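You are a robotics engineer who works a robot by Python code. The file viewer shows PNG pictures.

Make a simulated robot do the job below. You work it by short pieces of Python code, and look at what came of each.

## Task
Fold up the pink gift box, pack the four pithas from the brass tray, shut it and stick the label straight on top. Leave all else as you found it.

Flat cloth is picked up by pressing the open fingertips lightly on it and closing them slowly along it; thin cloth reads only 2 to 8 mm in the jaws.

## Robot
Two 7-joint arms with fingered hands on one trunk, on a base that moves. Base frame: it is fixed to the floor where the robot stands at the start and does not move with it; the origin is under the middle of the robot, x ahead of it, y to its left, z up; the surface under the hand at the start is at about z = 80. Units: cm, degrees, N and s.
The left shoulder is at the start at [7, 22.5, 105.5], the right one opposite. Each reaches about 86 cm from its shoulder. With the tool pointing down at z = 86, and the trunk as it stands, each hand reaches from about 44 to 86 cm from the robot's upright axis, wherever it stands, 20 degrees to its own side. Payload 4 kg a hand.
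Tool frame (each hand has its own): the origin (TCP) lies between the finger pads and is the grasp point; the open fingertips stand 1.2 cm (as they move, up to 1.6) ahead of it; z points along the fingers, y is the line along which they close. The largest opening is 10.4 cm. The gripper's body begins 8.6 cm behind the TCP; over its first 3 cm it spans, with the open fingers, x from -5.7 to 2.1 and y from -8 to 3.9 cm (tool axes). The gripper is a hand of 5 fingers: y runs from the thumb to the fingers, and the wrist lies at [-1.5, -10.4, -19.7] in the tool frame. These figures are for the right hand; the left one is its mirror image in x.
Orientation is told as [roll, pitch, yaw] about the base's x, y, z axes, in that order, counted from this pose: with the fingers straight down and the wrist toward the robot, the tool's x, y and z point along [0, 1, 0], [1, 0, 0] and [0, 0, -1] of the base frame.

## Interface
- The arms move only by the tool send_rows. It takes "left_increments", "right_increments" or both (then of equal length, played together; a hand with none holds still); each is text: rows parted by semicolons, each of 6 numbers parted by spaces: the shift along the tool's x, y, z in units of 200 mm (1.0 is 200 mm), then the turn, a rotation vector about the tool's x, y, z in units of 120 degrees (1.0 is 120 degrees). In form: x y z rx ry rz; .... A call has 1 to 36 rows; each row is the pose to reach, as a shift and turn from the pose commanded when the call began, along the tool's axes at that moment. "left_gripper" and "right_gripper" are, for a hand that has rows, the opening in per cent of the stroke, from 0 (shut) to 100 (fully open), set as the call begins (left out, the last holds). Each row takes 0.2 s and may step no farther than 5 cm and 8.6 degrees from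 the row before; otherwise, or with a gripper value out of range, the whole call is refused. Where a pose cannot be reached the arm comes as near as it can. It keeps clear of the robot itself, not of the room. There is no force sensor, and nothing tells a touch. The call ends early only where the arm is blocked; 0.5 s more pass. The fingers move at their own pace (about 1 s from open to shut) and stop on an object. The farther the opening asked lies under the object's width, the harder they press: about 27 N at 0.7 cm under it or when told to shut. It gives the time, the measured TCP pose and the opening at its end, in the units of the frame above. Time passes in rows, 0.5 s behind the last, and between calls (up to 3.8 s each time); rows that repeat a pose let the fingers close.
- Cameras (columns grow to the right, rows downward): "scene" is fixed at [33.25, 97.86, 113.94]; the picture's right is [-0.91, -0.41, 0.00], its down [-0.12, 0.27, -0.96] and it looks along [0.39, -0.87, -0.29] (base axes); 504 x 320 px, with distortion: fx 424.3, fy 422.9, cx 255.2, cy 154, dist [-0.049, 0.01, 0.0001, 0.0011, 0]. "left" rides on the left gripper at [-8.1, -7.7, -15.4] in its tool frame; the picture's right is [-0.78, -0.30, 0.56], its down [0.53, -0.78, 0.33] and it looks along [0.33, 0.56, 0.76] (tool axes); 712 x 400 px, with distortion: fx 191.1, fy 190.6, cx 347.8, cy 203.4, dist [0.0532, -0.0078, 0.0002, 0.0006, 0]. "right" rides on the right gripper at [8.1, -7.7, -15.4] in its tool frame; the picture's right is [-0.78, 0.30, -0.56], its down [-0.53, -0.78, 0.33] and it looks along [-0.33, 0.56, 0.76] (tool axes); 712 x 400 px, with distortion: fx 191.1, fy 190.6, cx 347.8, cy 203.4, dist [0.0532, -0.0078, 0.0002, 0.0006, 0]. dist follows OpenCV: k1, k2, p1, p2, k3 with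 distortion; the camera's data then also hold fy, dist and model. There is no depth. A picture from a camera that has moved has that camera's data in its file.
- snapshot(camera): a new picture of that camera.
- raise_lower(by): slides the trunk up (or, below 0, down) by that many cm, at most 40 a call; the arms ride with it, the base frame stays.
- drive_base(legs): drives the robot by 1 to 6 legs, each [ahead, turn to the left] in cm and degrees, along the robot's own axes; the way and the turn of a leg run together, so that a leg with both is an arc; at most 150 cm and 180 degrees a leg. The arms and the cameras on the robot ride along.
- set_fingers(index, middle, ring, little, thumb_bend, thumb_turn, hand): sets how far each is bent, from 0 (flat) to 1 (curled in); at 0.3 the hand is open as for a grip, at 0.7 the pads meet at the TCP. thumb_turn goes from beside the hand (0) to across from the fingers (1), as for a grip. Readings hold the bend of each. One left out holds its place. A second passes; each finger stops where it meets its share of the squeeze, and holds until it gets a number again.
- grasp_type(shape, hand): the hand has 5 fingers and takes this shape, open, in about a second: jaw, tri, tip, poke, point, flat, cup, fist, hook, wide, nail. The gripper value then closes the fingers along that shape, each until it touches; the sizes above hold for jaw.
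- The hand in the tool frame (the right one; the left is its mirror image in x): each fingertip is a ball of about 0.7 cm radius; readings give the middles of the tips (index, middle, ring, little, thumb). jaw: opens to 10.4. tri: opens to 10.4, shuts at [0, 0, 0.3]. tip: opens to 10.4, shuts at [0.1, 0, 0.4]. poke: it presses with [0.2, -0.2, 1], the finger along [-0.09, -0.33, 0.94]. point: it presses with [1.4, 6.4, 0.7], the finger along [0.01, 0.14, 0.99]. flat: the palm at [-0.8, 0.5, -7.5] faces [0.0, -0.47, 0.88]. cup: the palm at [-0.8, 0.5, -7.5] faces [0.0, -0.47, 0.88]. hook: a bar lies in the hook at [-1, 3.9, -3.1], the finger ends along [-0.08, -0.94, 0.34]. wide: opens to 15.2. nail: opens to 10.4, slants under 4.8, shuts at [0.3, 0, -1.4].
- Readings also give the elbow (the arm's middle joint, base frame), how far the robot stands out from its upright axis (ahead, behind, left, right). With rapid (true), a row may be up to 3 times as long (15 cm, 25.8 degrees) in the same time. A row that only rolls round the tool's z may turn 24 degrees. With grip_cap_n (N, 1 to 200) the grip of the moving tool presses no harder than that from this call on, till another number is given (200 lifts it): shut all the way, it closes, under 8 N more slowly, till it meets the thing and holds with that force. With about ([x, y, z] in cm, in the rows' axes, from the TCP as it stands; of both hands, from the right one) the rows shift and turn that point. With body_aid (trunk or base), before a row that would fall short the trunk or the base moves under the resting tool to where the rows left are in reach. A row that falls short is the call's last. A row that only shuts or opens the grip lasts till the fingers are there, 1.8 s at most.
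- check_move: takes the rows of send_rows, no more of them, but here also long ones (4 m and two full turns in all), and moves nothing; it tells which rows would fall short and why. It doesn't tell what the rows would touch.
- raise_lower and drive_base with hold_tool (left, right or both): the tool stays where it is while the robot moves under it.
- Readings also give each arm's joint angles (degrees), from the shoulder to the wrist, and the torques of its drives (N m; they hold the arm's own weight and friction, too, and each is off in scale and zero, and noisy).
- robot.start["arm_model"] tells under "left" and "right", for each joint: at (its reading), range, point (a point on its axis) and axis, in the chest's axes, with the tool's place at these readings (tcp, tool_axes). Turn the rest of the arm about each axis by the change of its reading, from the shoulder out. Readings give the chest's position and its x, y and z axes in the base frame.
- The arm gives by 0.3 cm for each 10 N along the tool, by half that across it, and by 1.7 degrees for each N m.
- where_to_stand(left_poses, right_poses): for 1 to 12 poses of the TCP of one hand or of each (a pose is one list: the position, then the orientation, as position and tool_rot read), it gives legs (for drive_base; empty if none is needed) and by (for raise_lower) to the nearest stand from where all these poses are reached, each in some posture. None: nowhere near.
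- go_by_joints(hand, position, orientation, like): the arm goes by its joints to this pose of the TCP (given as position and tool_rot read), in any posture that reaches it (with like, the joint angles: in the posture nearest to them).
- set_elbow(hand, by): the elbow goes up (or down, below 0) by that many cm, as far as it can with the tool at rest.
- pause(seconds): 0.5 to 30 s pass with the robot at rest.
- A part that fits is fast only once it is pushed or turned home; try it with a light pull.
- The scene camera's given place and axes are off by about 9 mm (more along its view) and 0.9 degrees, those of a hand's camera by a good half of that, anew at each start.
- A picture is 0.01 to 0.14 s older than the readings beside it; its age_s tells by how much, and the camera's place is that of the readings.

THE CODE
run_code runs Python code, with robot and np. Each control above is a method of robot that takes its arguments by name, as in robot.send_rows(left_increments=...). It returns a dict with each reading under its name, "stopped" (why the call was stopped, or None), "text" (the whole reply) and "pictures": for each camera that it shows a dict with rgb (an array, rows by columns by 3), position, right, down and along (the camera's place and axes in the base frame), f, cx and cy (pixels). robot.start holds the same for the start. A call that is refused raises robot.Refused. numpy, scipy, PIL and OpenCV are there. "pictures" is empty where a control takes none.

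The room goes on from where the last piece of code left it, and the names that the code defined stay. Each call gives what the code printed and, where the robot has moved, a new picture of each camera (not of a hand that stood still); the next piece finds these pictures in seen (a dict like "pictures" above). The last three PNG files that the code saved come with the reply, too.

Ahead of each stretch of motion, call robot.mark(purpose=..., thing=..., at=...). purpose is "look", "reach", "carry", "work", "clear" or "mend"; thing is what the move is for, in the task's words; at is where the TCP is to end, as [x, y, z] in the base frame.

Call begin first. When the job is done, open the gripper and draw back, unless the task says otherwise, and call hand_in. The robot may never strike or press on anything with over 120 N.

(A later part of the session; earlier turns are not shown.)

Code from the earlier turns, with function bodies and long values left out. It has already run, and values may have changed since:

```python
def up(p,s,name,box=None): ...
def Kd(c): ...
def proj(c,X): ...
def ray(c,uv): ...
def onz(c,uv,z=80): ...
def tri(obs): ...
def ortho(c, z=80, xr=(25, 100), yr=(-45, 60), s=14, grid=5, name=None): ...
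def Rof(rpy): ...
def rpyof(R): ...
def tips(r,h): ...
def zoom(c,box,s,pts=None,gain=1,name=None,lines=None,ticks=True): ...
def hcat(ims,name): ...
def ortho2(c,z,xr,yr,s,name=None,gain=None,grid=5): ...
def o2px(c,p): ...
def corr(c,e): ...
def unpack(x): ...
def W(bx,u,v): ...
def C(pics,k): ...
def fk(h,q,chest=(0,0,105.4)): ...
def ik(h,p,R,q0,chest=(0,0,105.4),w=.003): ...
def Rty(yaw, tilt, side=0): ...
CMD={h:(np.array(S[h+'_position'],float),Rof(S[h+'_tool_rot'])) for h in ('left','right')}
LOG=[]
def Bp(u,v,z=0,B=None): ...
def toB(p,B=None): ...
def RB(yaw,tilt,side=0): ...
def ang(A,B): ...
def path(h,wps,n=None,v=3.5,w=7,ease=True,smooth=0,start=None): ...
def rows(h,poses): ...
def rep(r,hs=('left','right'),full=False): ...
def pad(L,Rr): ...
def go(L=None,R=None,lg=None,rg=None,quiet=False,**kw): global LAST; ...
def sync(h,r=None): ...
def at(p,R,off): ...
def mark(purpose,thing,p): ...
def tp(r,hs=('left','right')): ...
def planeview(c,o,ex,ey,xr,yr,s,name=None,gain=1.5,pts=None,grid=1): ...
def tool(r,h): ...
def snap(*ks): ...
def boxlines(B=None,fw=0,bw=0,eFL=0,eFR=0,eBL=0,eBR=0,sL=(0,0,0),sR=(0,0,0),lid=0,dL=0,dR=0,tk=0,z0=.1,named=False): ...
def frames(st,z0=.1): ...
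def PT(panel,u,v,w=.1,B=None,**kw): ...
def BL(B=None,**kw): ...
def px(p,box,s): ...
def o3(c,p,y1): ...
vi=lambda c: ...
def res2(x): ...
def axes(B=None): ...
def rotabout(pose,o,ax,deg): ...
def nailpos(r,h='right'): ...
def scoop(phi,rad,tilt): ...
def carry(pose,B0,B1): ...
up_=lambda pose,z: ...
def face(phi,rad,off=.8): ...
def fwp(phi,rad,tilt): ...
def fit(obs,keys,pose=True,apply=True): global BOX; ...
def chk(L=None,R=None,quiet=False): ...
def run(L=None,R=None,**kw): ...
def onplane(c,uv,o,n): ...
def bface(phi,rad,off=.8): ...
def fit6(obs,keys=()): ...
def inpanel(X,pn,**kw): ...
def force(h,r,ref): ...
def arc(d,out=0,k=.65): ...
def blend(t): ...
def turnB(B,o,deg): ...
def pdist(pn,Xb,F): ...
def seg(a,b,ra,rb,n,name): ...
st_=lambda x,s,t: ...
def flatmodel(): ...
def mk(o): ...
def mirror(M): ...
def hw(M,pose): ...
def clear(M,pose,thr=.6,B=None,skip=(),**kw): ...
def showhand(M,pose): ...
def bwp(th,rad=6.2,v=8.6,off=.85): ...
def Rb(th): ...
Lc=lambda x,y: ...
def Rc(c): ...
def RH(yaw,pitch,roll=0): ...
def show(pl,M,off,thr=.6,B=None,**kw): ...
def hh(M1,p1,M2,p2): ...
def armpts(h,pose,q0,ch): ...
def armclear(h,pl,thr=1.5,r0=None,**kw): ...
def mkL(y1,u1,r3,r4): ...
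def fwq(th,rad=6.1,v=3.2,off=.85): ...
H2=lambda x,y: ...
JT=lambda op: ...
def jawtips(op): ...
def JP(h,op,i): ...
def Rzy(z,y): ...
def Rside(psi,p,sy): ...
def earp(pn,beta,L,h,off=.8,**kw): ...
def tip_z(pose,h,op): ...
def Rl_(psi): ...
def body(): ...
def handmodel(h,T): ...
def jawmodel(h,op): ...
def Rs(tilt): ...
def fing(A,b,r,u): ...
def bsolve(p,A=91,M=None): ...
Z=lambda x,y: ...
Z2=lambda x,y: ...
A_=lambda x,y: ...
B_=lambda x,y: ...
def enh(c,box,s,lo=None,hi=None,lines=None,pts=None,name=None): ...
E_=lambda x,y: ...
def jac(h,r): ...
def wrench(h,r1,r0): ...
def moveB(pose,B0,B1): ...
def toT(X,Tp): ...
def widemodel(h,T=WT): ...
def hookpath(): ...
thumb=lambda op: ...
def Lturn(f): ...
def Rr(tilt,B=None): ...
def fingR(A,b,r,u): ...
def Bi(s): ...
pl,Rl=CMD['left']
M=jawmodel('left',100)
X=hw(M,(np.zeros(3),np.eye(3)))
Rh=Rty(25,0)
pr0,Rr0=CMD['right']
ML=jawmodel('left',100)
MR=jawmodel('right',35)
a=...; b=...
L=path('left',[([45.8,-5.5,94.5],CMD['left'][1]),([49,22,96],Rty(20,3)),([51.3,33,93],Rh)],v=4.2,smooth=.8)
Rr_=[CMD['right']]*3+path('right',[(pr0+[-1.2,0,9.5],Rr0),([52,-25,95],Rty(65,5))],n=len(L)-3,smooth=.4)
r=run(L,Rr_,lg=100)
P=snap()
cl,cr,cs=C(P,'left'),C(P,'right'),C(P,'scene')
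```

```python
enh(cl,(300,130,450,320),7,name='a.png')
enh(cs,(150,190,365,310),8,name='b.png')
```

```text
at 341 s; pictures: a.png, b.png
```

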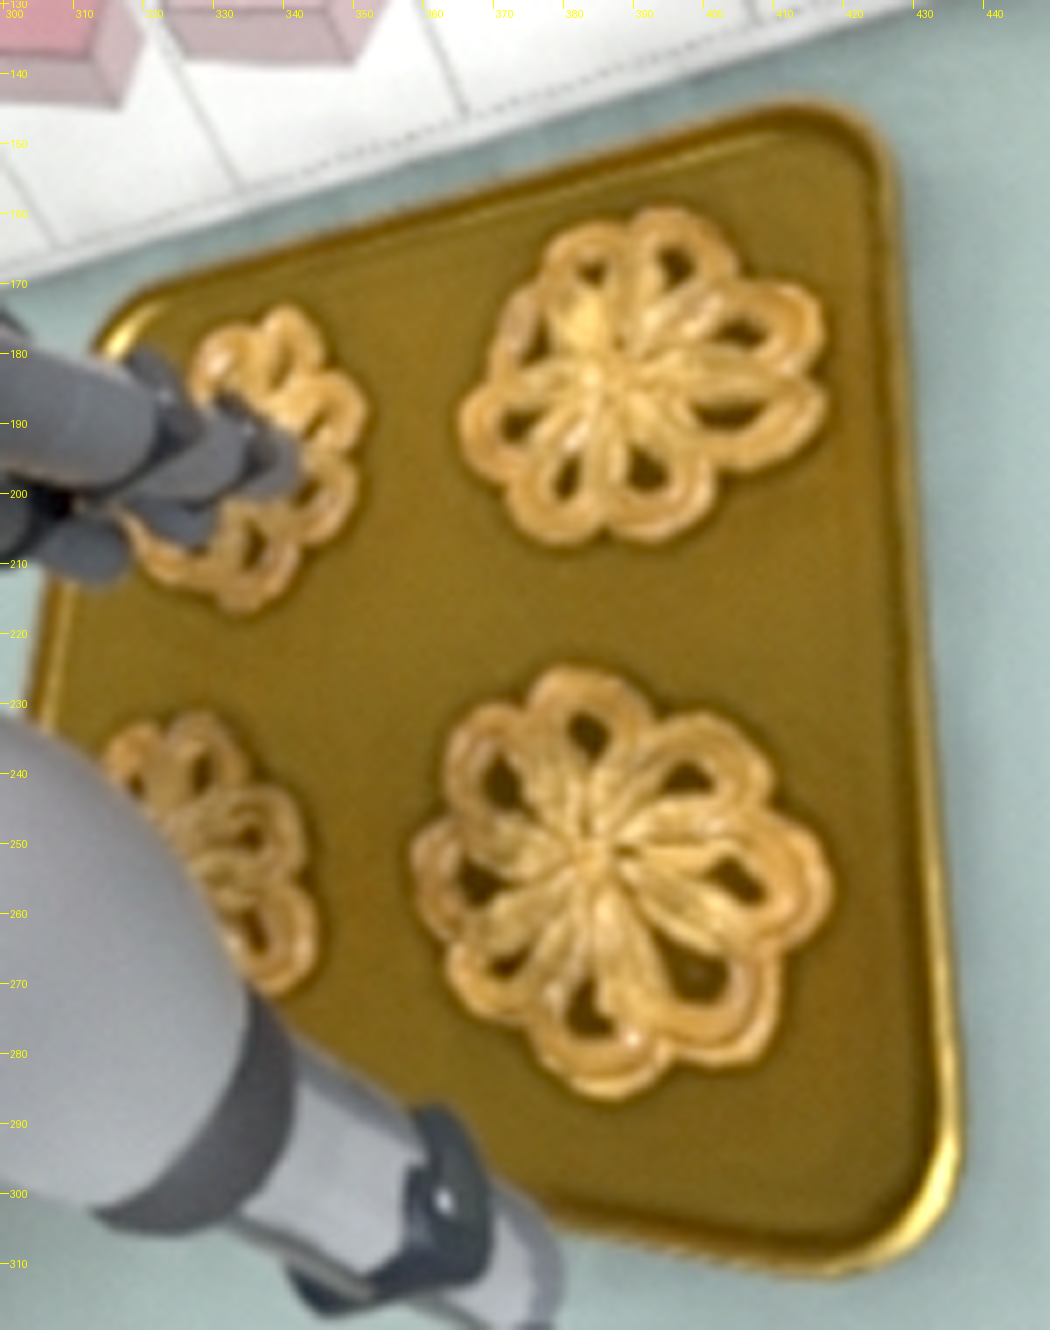

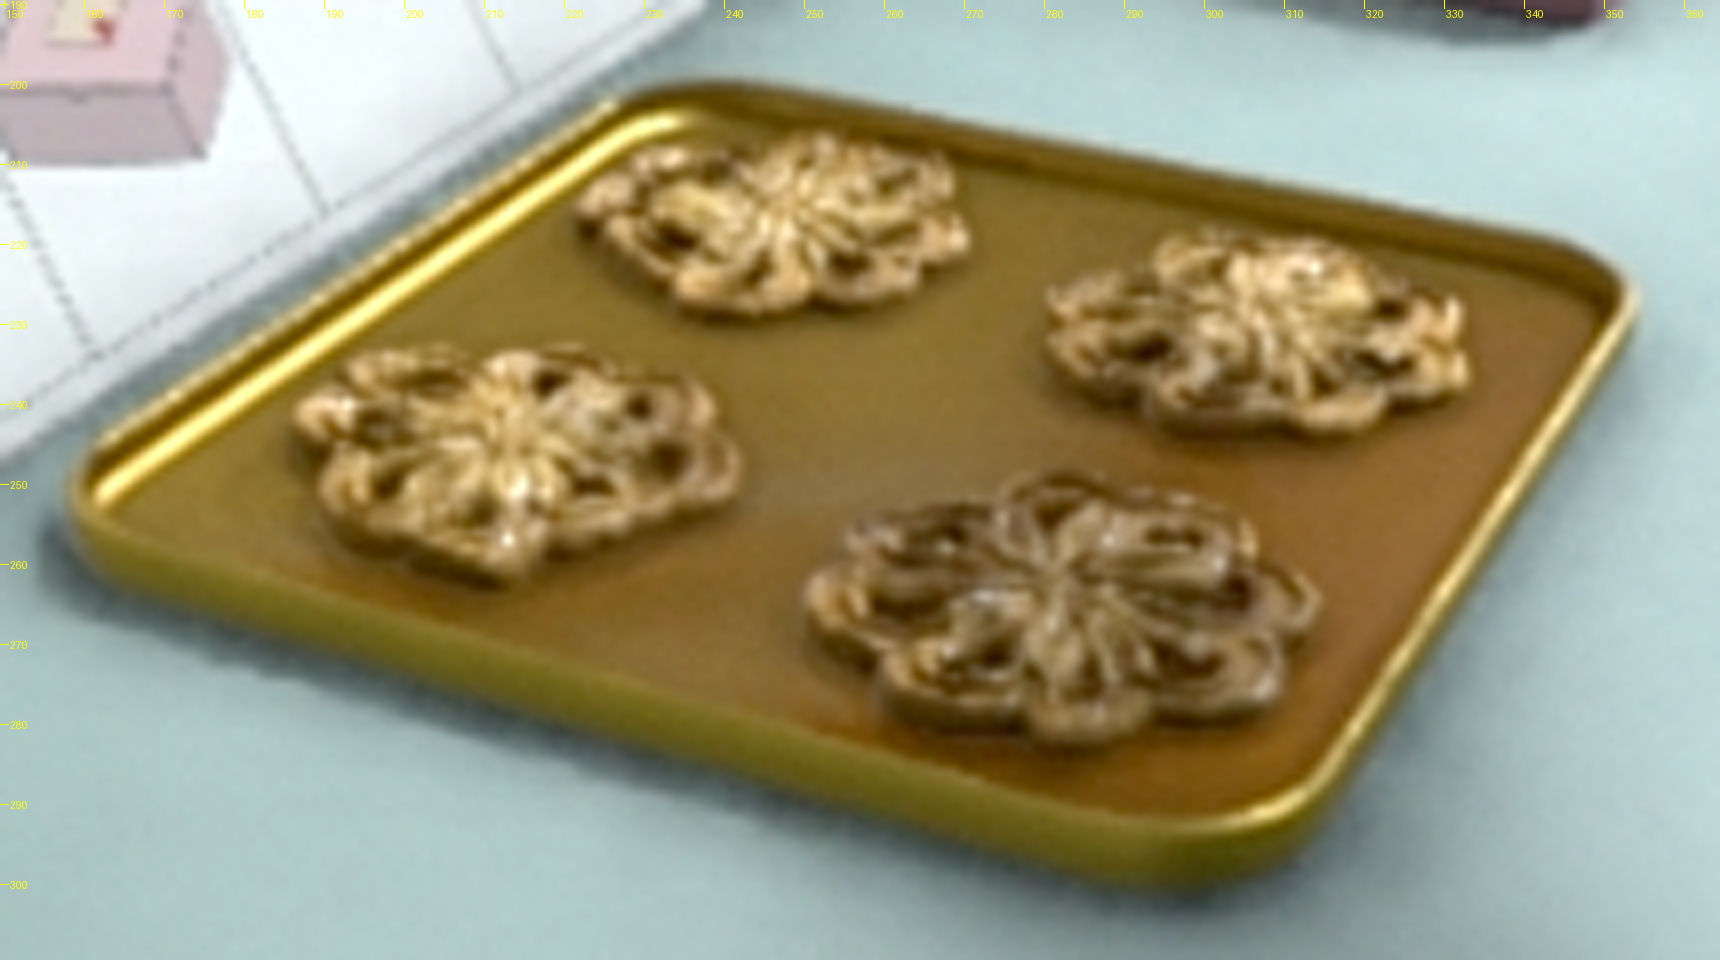

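```python
ims=[ortho2(c,80.9,(42,72),(26,57),30) for c in (cl,cs)]
hcat(ims,'a.png')
print('FR',tri([(cl,(385.5,251.5)),(cs,(306,229))]))
print('BR',tri([(cl,(387,184)),(cs,(247.5,216))]))
for nm,uv in dict(FL=(282,261),BL=(213.5,244),FR=(306,229),BR=(247.5,216)).items(): print(nm,onz(cs,uv,81.2))
```

```text
FR (array([52.03, 34.12, 81.05]), [array([-0.2, -0.8]), array([0.6, 0.2])])
BR (array([63.18, 33.73, 81.09]), [array([-0.3, -0.7]), array([0.6, 0.4])])
FL [51.94 45.76 81.2 ]
BL [63.51 45.51 81.2 ]
FR [52.06 34.39 81.2 ]
BR [63.25 33.83 81.2 ]
at 341 s; pictures: a.png
```

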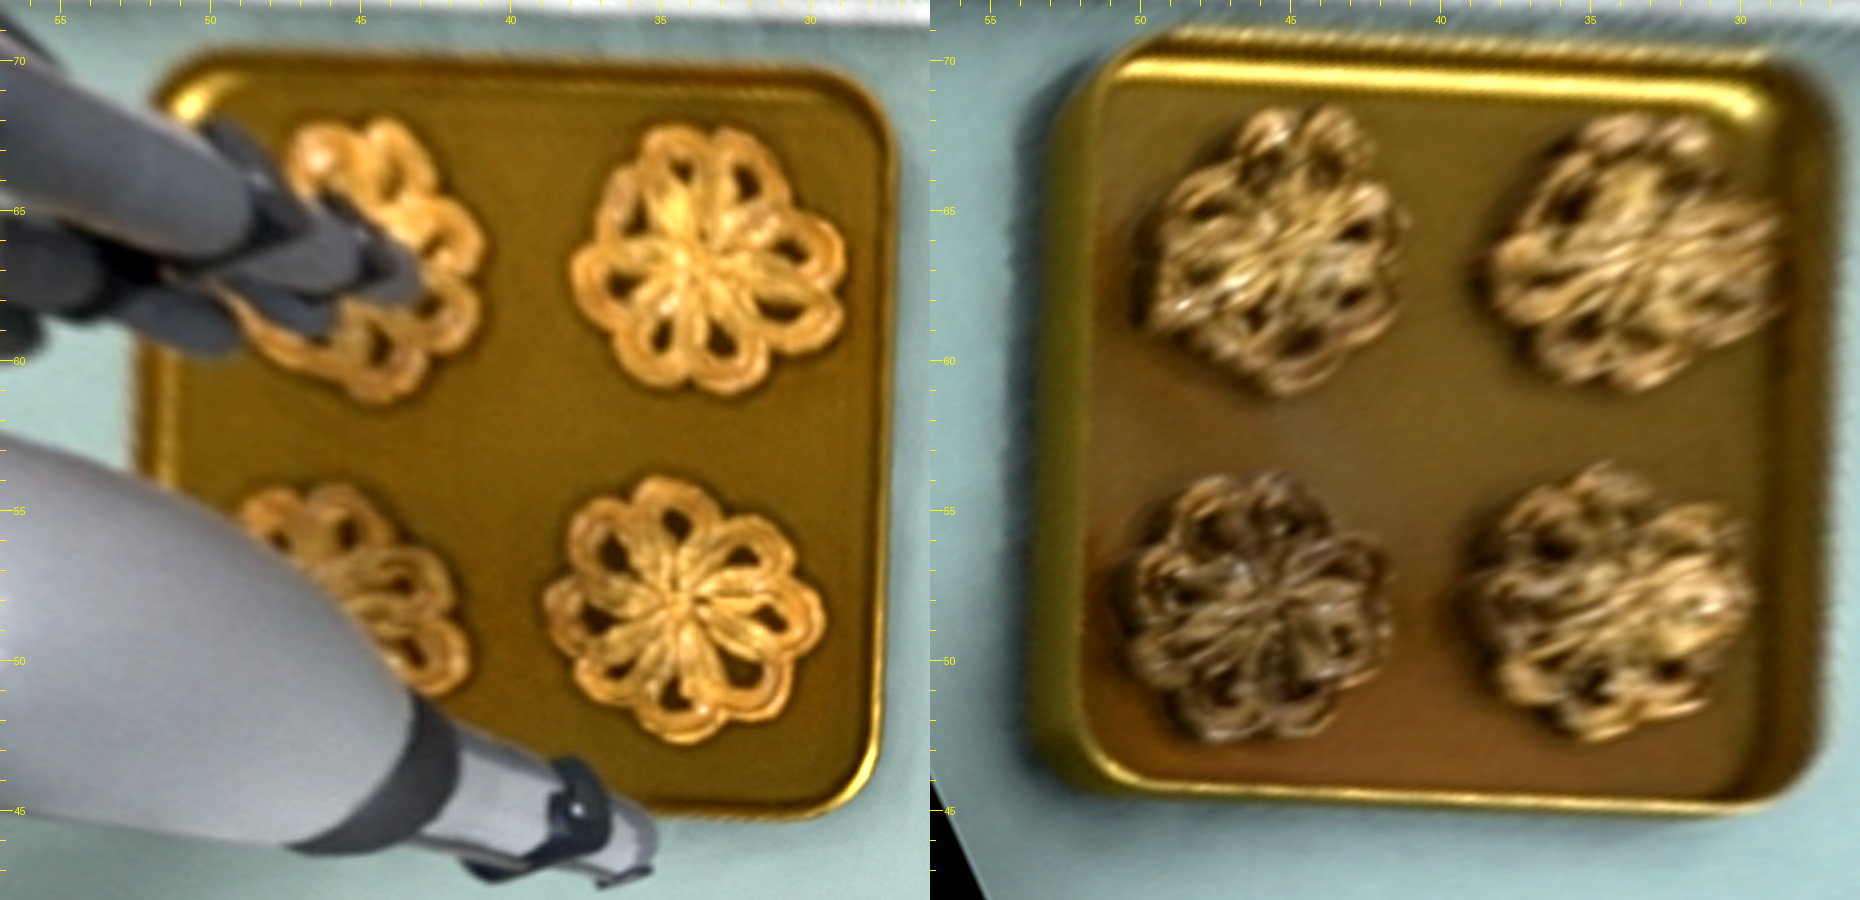

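```python
seen_=set()
for q in LOG:
    for h in ('left','right'):
        if q.get(h+'_shape')=='jaw' and 4<q[h+'_opening']<10.2:
            k=(h,round(q[h+'_opening'],1))
            if k not in seen_:
                seen_.add(k); print(h,q['time_s'],q[h+'_opening'],q[h+'_fingertips'])
PI=dict(FR=np.array([51.7,34.25]),BR=np.array([63.3,33.5]),FL=np.array([51.8,45.9]),BL=np.array([63.3,45.4]))
Rg=Rty(33,1)
g=np.r_[PI['FR'],81.45]+Rg@np.array([-.15,0.05,0])
L=path('left',[(g+[0,0,4],Rg),(g+[0,0,.8],Rg)],v=3.0)+[(g+[0,0,.3],Rg),(g,Rg)]
print(chk(L)); print(np.round([l[0] for l in L],2))
```

```text
left 20.7 6.29 [[-0.63, 3.84, 0.44], [1.07, 3.74, 0.36], [2.7, 3.88, -0.04], [4.26, 4.07, -1.17], [0.01, -3.91, 0.3]]
left 23.0 9.09 [[-0.53, 5.14, 0.5], [1.17, 5.28, 0.34], [2.74, 5.51, 0.05], [4.29, 5.27, -1.72], [0.26, -4.85, 0.5]]
left 27.1 9.57 [[-0.59, 5.31, 0.45], [1.07, 5.46, 0.41], [2.74, 5.51, 0.05], [4.29, 5.27, -1.72], [-0.05, -5.51, 0.4]]
left 34.7 7.9 [[-0.6, 4.54, 0.38], [1.09, 4.48, 0.3], [2.66, 4.68, -0.05], [4.25, 4.81, -1.44], [-0.03, -4.66, 0.33]]
left 37.2 7.97 [[-0.61, 4.55, 0.45], [1.22, 4.75, 0.42], [2.66, 4.68, -0.05], [4.25, 4.81, -1.44], [0.07, -4.5, 0.39]]
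right 77.2 7.12 [[0.57, 5.2, 0.47], [-1.08, 3.76, 0.38], [-2.68, 4.23, 0.06], [-4.2, 3.8, -1.06], [-0.01, -3.82, 0.37]]
right 78.0 5.92 [[0.57, 5.2, 0.47], [-1.08, 2.52, 0.37], [-2.69, 3.06, 0.01], [-4.27, 4.3, -1.21], [0.06, -3.11, 0.33]]
right 100.8 4.69 [[0.67, 3.17, 0.35], [-1.03, 3.13, 0.34], [-2.72, 3.17, -0.02], [-4.38, 3.36, -1.23], [0.01, -3.1, 0.3]]
right 202.7 6.22 [[0.63, 3.83, 0.42], [-1.02, 3.77, 0.38], [-2.8, 4.04, 0.05], [-4.3, 4.02, -1.18], [0.01, -3.92, 0.33]]
right 212.4 6.52 [[0.6, 3.82, 0.41], [-1.01, 3.84, 0.36], [-2.7, 3.9, 0.05], [-4.27, 4.0, -1.2], [-0.01, -3.91, 0.38]]
left 234.4 5.23 [[-0.65, 3.34, 0.4], [1.19, 3.35, 0.37], [2.72, 3.29, 0.02], [4.28, 3.55, -1.23], [0.01, -3.52, 0.31]]
left 238.5 5.28 [[-0.65, 3.34, 0.4], [1.19, 3.44, 0.41], [2.72, 3.29, 0.02], [4.28, 3.55, -1.23], [0.01, -3.52, 0.31]]
right 248.3 9.77 [[0.59, 5.73, 0.29], [-1.23, 5.89, 0.37], [-2.84, 5.94, 0.08], [-4.32, 5.56, -1.88], [0.0, -5.88, 0.17]]
left 296.8 9.69 [[-0.6, 5.82, 0.32], [1.09, 5.93, 0.37], [2.67, 5.87, -0.06], [4.28, 5.7, -1.91], [0.04, -5.92, 0.1]]
right 296.8 5.09 [[0.63, 3.31, 0.38], [-1.09, 3.28, 0.38], [-2.81, 3.42, 0.03], [-4.2, 3.6, -1.23], [-0.02, -3.39, 0.34]]
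right 302.6 5.22 [[0.63, 3.31, 0.38], [-1.12, 3.43, 0.25], [-2.81, 3.42, 0.03], [-4.2, 3.6, -1.23], [-0.02, -3.39, 0.34]]
right 312.0 4.46 [[0.57, 2.84, 0.3], [-1.15, 2.85, 0.41], [-2.79, 2.66, -0.01], [-4.26, 2.79, -1.17], [-0.12, -2.88, 0.3]]
8 rows: every row is in reach
True
[[51.38 33.18 91.84]
 [51.54 33.53 89.51]
 [51.7  33.89 87.18]
 [51.82 34.15 84.85]
 [51.82 34.15 83.08]
 [51.82 34.15 82.25]
 [51.82 34.15 81.75]
 [51.82 34.15 81.45]]
at 341 s; pictures: scene
```

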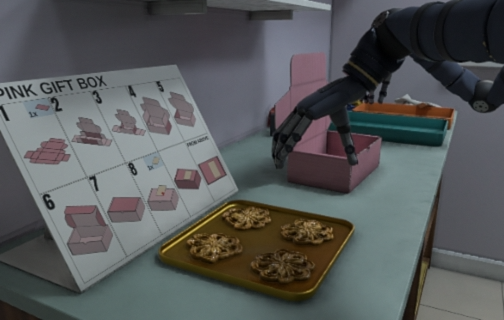

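```python
Rg=Rty(33,.5)
L=path('left',[(g+[0,0,4],Rg),(g+[0,0,.8],Rg)],v=3.0)+[(g+[0,0,.3],Rg),(g,Rg)]
mark('reach','pitha',g)
r0_=r
r=go(L)
print(np.round(tips(r,'left'),2))
P=snap('left','scene'); cl,cs=C(P,'left'),C(P,'scene')
enh(cl,(280,140,460,340),6,name='a.png')
enh(cs,(240,170,365,290),8,name='b.png')
```

```text
t 343.4 chest [-2.08, -0.04, 115.54]
left pos [51.7  34.18 81.73] err [-0.12  0.03  0.28] rot err [ 0.08 -0.31 -0.  ] open 10.32 jaw elbow [20.56, 50.9, 109.99]
   q [71.2, 62.6, -93.2, 109.6, 35.3, -72.9, 94.0] tq [11.43, 1.91, 7.03, 1.54, -0.82, -0.03, 0.21]
   bend [0.31, 0.3, 0.3, 0.3, 0.3, 0.97] tips [[-0.61, 5.68, 0.3], [1.07, 5.87, 0.47], [2.7, 6.0, 0.0], [4.27, 5.66, -1.89], [0.1, -5.87, 0.26]]
   tips in box [[-3.02, 36.98, 1.59], [-3.95, 38.4, 1.42], [-4.89, 39.73, 1.89], [-6.18, 40.71, 3.77], [-12.38, 30.17, 1.47]]
[[56.8  36.76 81.51]
 [56.05 38.28 81.34]
 [55.26 39.71 81.81]
 [54.1  40.83 83.69]
 [46.73 31.07 81.39]]
at 343 s; pictures: scene, left, a.png, b.png
```

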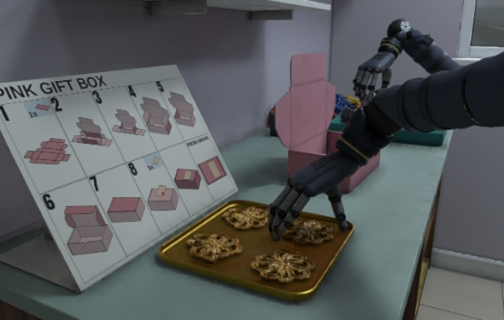

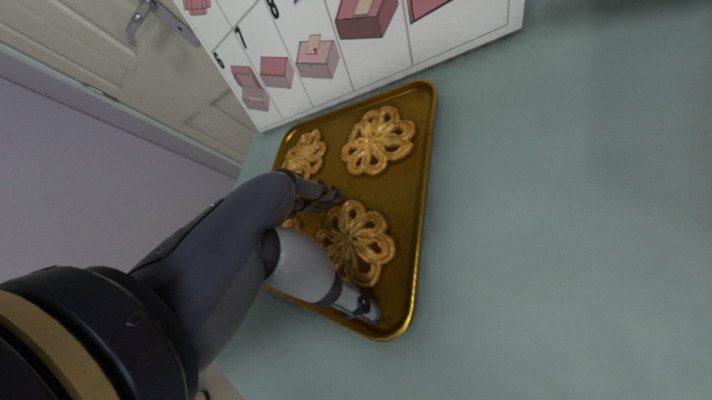

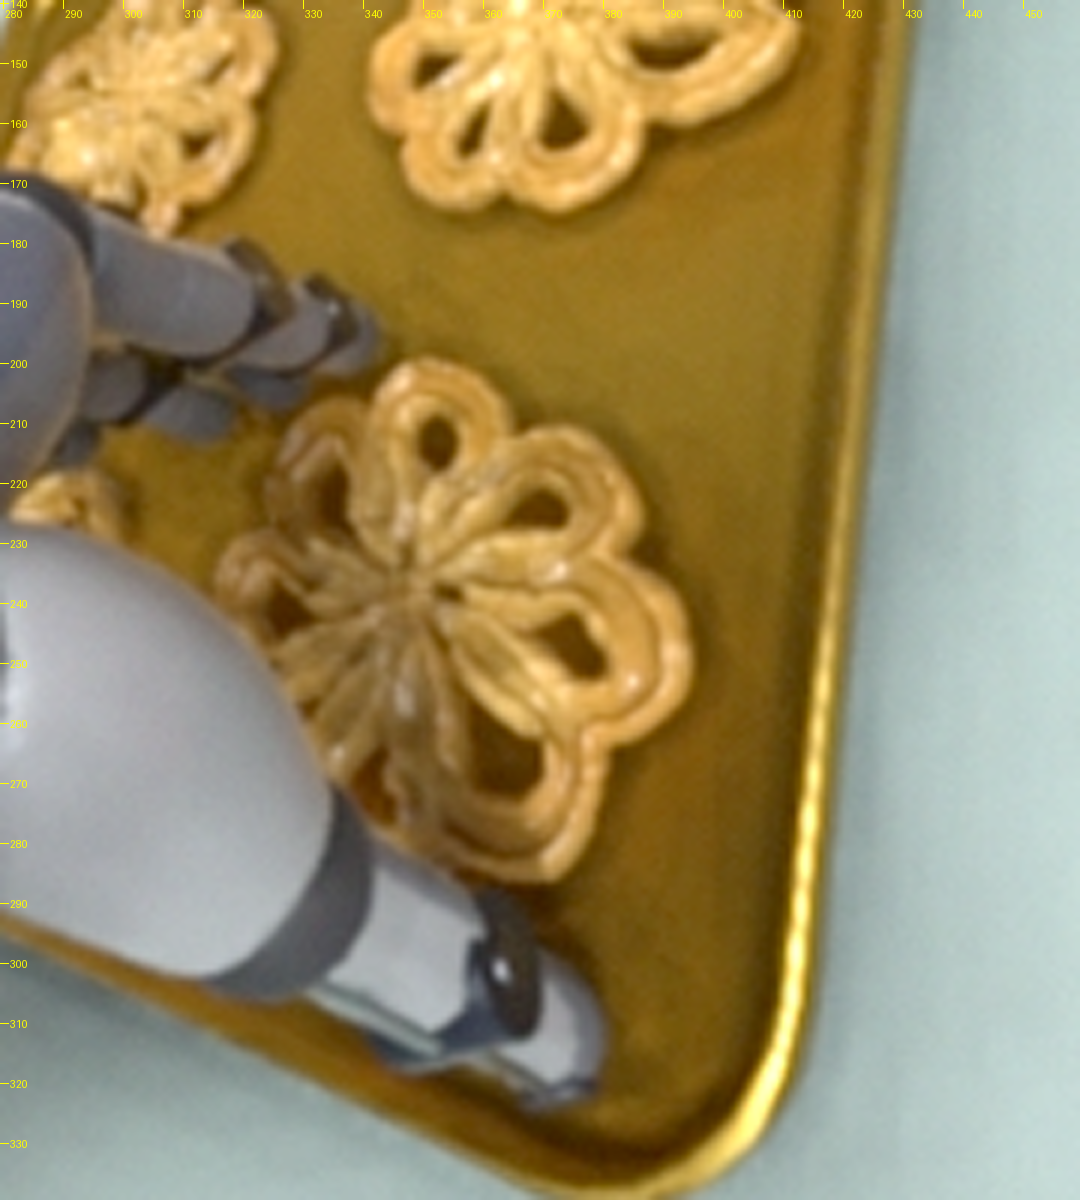

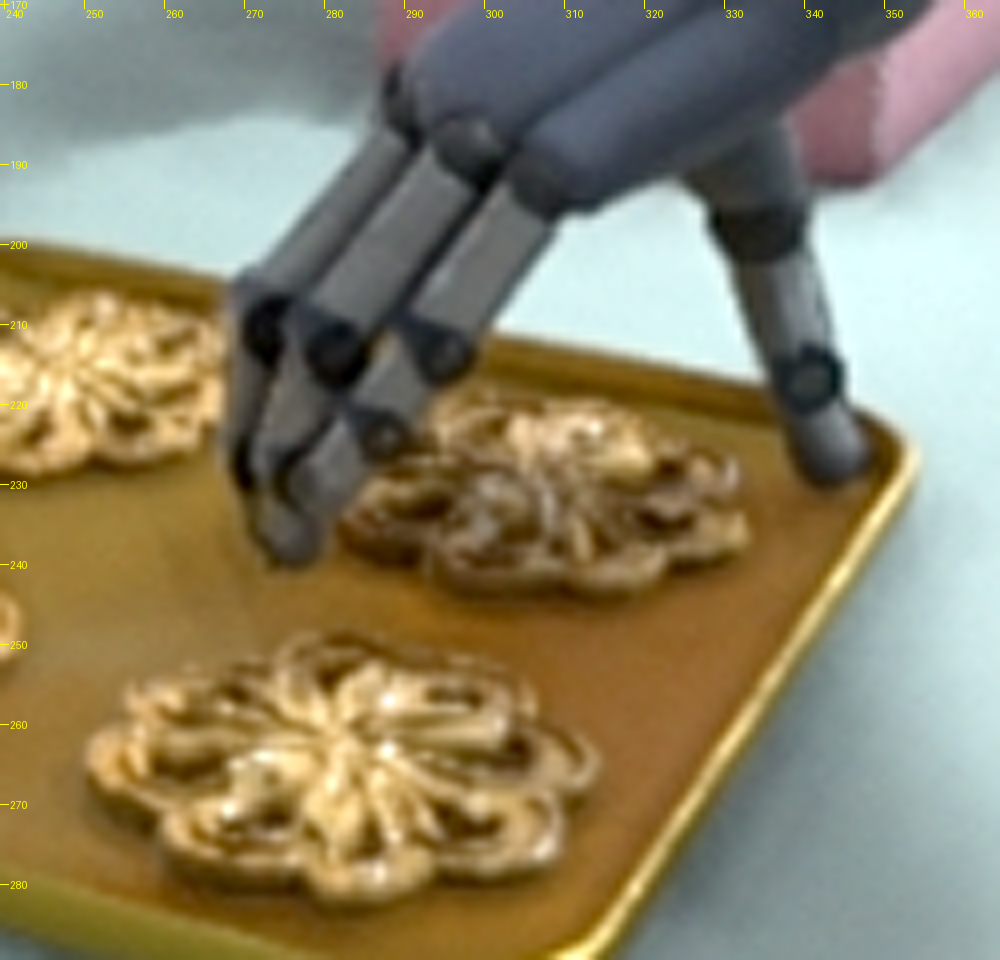

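```python
r1_=r
g2=g+[0.05,0,-.5]
r=go([(g2,Rg)])
print(np.round(tips(r,'left'),2), np.round(wrench('left',r,r1_),1))
P=snap('left','scene'); cl,cs=C(P,'left'),C(P,'scene')
enh(cs,(240,190,365,270),10,name='b.png')
```

```text
t 344.0 chest [-2.2, -0.04, 115.67]
left pos [51.78 34.23 81.39] err [-0.09  0.08  0.44] rot err [ 0.27 -0.78  0.2 ] open 10.27 jaw elbow [20.96, 50.83, 109.79]
   q [70.7, 62.2, -93.2, 109.1, 34.5, -72.6, 94.4] tq [9.88, 1.43, 5.02, 1.23, -0.41, 0.04, 0.23]
   bend [0.31, 0.3, 0.3, 0.3, 0.3, 0.97] tips [[-0.61, 5.68, 0.3], [1.09, 5.82, 0.41], [2.7, 6.0, 0.0], [4.27, 5.66, -1.89], [0.1, -5.87, 0.26]]
   tips in box [[-2.96, 37.05, 1.3], [-3.94, 38.45, 1.19], [-4.84, 39.8, 1.6], [-6.14, 40.77, 3.47], [-12.29, 30.21, 1.08]]
[[56.87 36.83 81.22]
 [56.06 38.33 81.11]
 [55.32 39.77 81.52]
 [54.14 40.88 83.39]
 [46.82 31.1  81.  ]] [ 1.  -0.5 -4.5  0.2  0.1  0. ]
at 344 s; pictures: scene, b.png
```

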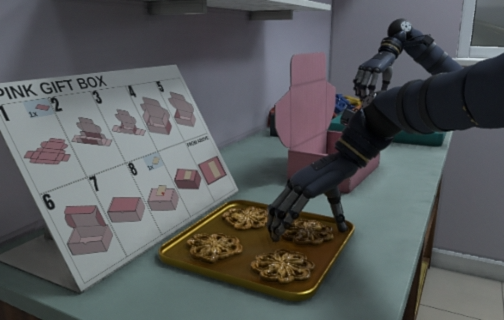

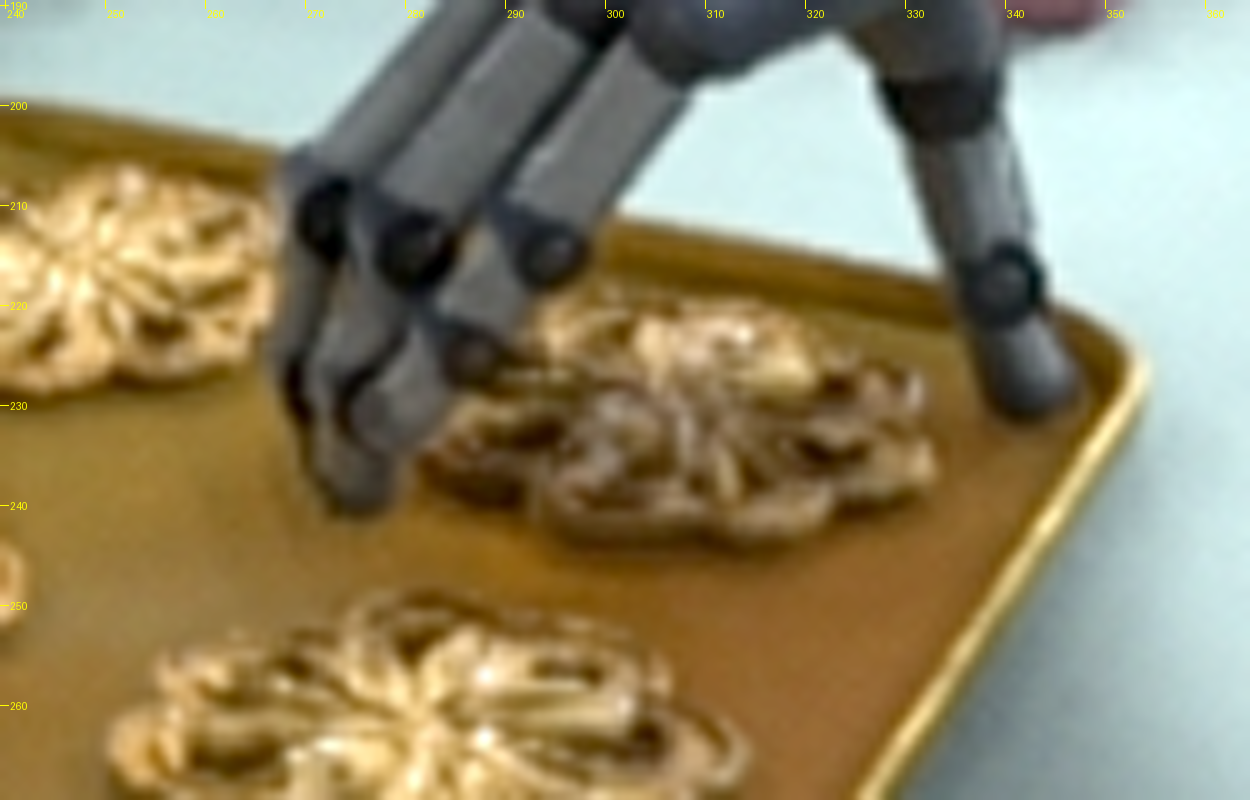

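```python
g3=g2+[0,0,.17]
r=go([(g3,Rg)]*4,lg=0,grip_cap_n=4)
print(np.round(tips(r,'left'),2), np.round(wrench('left',r,r1_),1))
P=snap('left','scene'); cl,cs=C(P,'left'),C(P,'scene')
enh(cl,(280,160,440,340),6,name='a.png')
enh(cs,(240,190,365,270),10,name='b.png')
```

```text
t 345.2 chest [-2.27, -0.02, 115.61]
left pos [51.62 34.11 81.49] err [-0.25 -0.04  0.37] rot err [-0.03 -0.5  -0.  ] open 8.33 jaw elbow [20.92, 51.08, 110.03]
   q [70.9, 62.4, -93.1, 109.4, 35.1, -72.7, 94.1] tq [10.68, 2.66, 5.69, 1.5, -0.56, -0.14, 0.21]
   bend [0.33, 0.38, 0.4, 0.4, 0.4, 0.98] tips [[-0.57, 5.49, 0.29], [1.15, 4.89, 0.39], [2.77, 4.74, 0.12], [4.26, 4.66, -1.32], [0.05, -4.93, 0.33]]
   tips in box [[-3.27, 36.81, 1.37], [-4.82, 37.75, 1.25], [-5.98, 38.9, 1.51], [-7.01, 39.99, 2.94], [-11.69, 30.65, 1.16]]
[[56.54 36.62 81.29]
 [55.1  37.74 81.17]
 [54.09 39.01 81.43]
 [53.19 40.22 82.86]
 [47.46 31.47 81.08]] [-2.1  1.5 -1.2 -0.2 -0.2 -0.2]
at 345 s; pictures: scene, left, a.png, b.png
```

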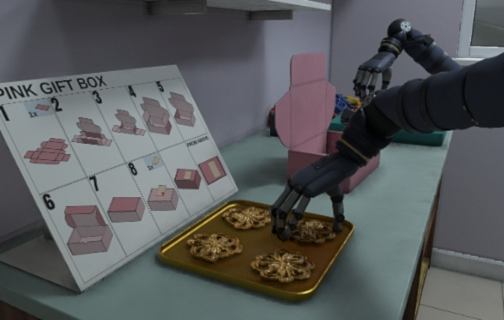

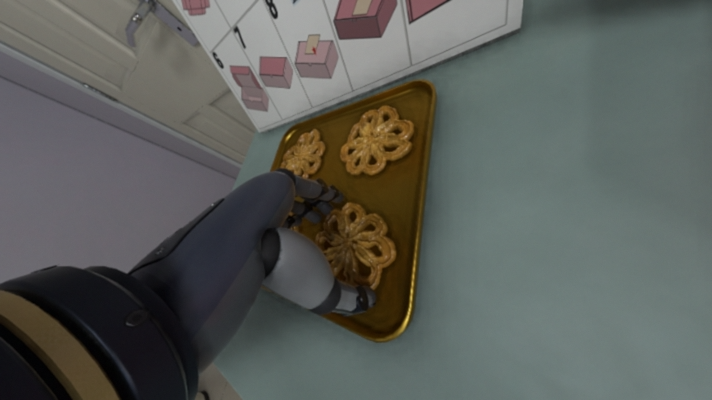

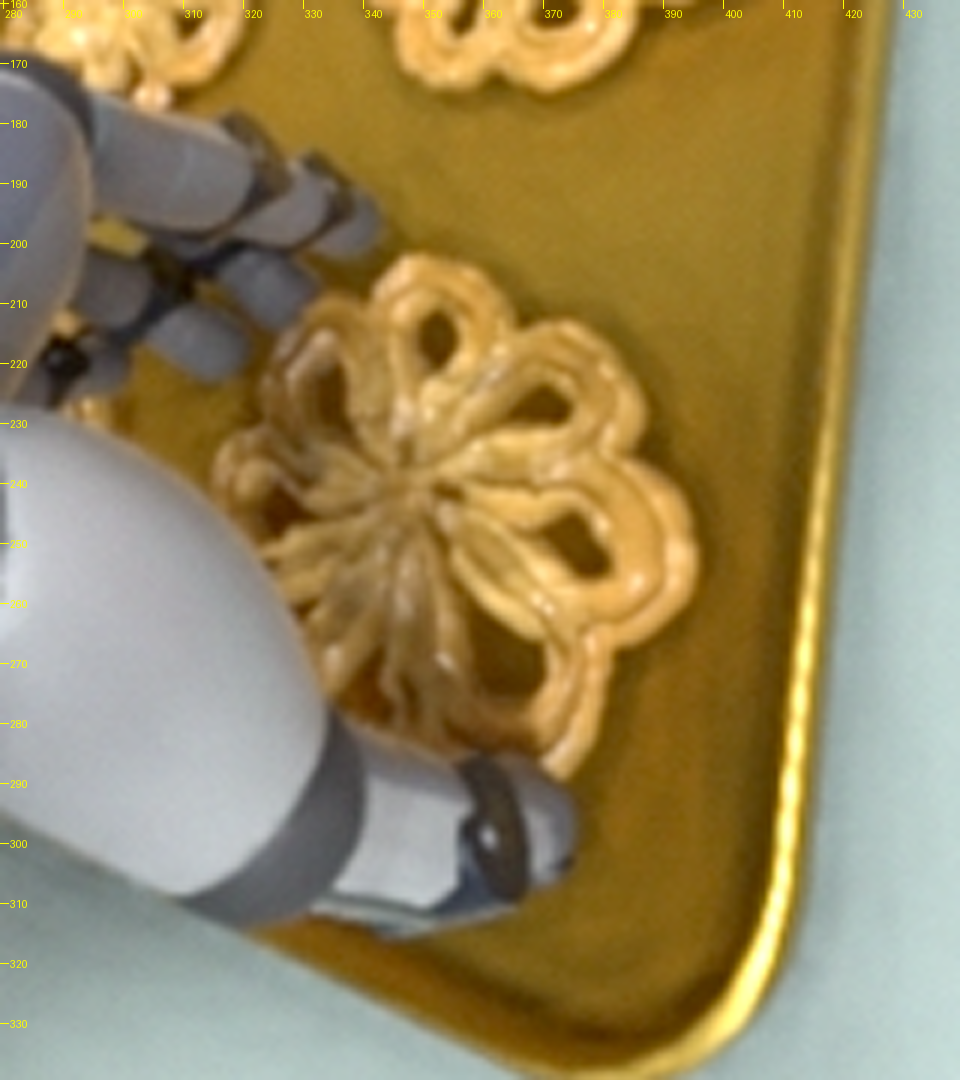

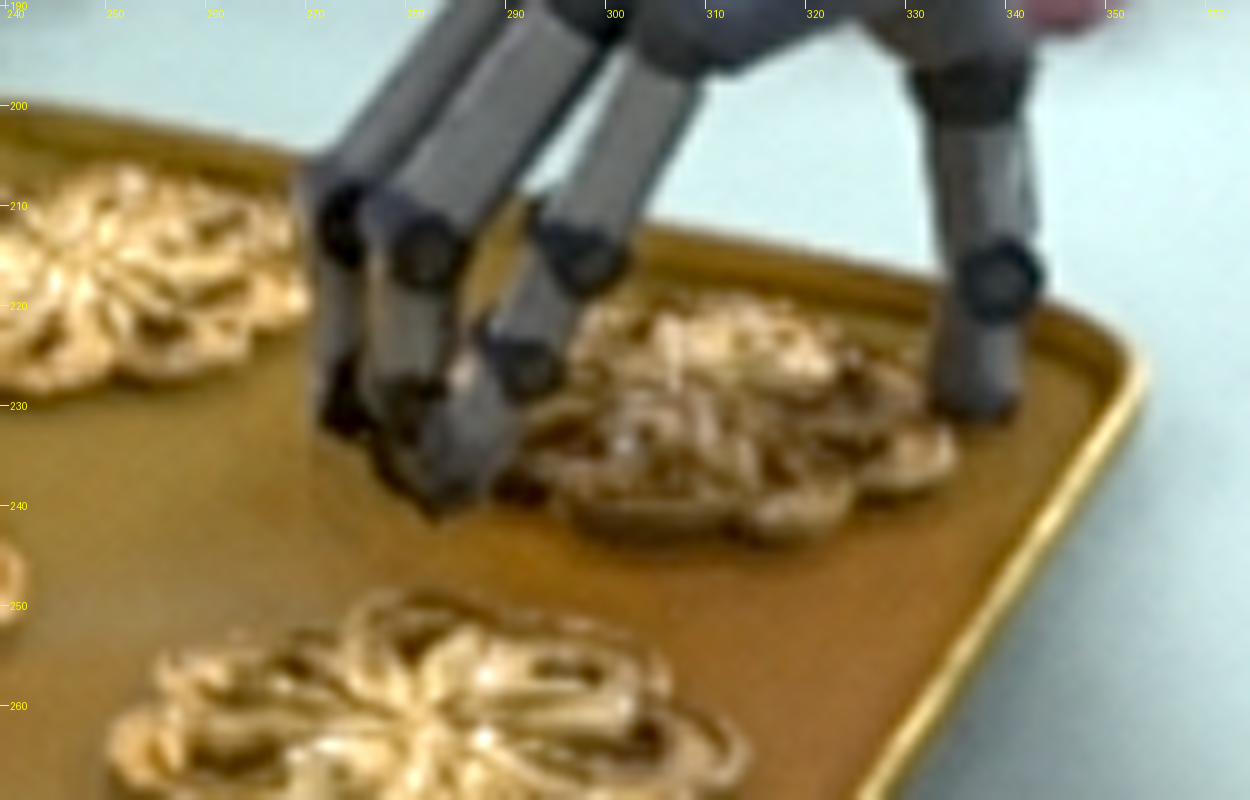

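```python
mark('carry','pitha',Bp(0,-4.9,1.3))
r=go([(g3+[0,0,z],Rg) for z in (.25,.55,.9,1.4)])
print(np.round(tips(r,'left'),2))
P=snap('left','scene','right'); cl,cs,cr=C(P,'left'),C(P,'scene'),C(P,'right')
enh(cl,(280,160,440,340),6,name='a.png')
enh(cs,(240,180,365,260),10,name='b.png')
enh(cr,(250,40,440,215),6,name='c.png',lines=BL())
```

```text
t 346.5 chest [-2.07, -0.02, 115.7]
left pos [51.78 33.99 82.6 ] err [-0.09 -0.16  0.08] rot err [-0.   -0.36 -0.  ] open 8.54 jaw elbow [21.09, 51.09, 110.32]
   q [71.8, 62.9, -92.2, 110.2, 36.4, -73.9, 93.0] tq [11.95, 1.82, 6.98, 1.65, -0.77, 0.05, 0.21]
   bend [0.34, 0.37, 0.4, 0.43, 0.4, 0.98] tips [[-0.59, 5.26, 0.53], [1.19, 4.95, 0.33], [2.73, 4.62, -0.03], [4.2, 4.38, -1.3], [-0.1, -4.61, 0.28]]
   tips in box [[-3.26, 36.55, 2.23], [-4.63, 37.72, 2.41], [-5.87, 38.69, 2.76], [-7.01, 39.67, 4.03], [-11.18, 30.63, 2.34]]
[[56.52 36.36 82.15]
 [55.29 37.69 82.33]
 [54.17 38.8  82.68]
 [53.15 39.89 83.95]
 [47.97 31.4  82.26]]
at 346 s; pictures: scene, left, a.png, b.png, c.png
```

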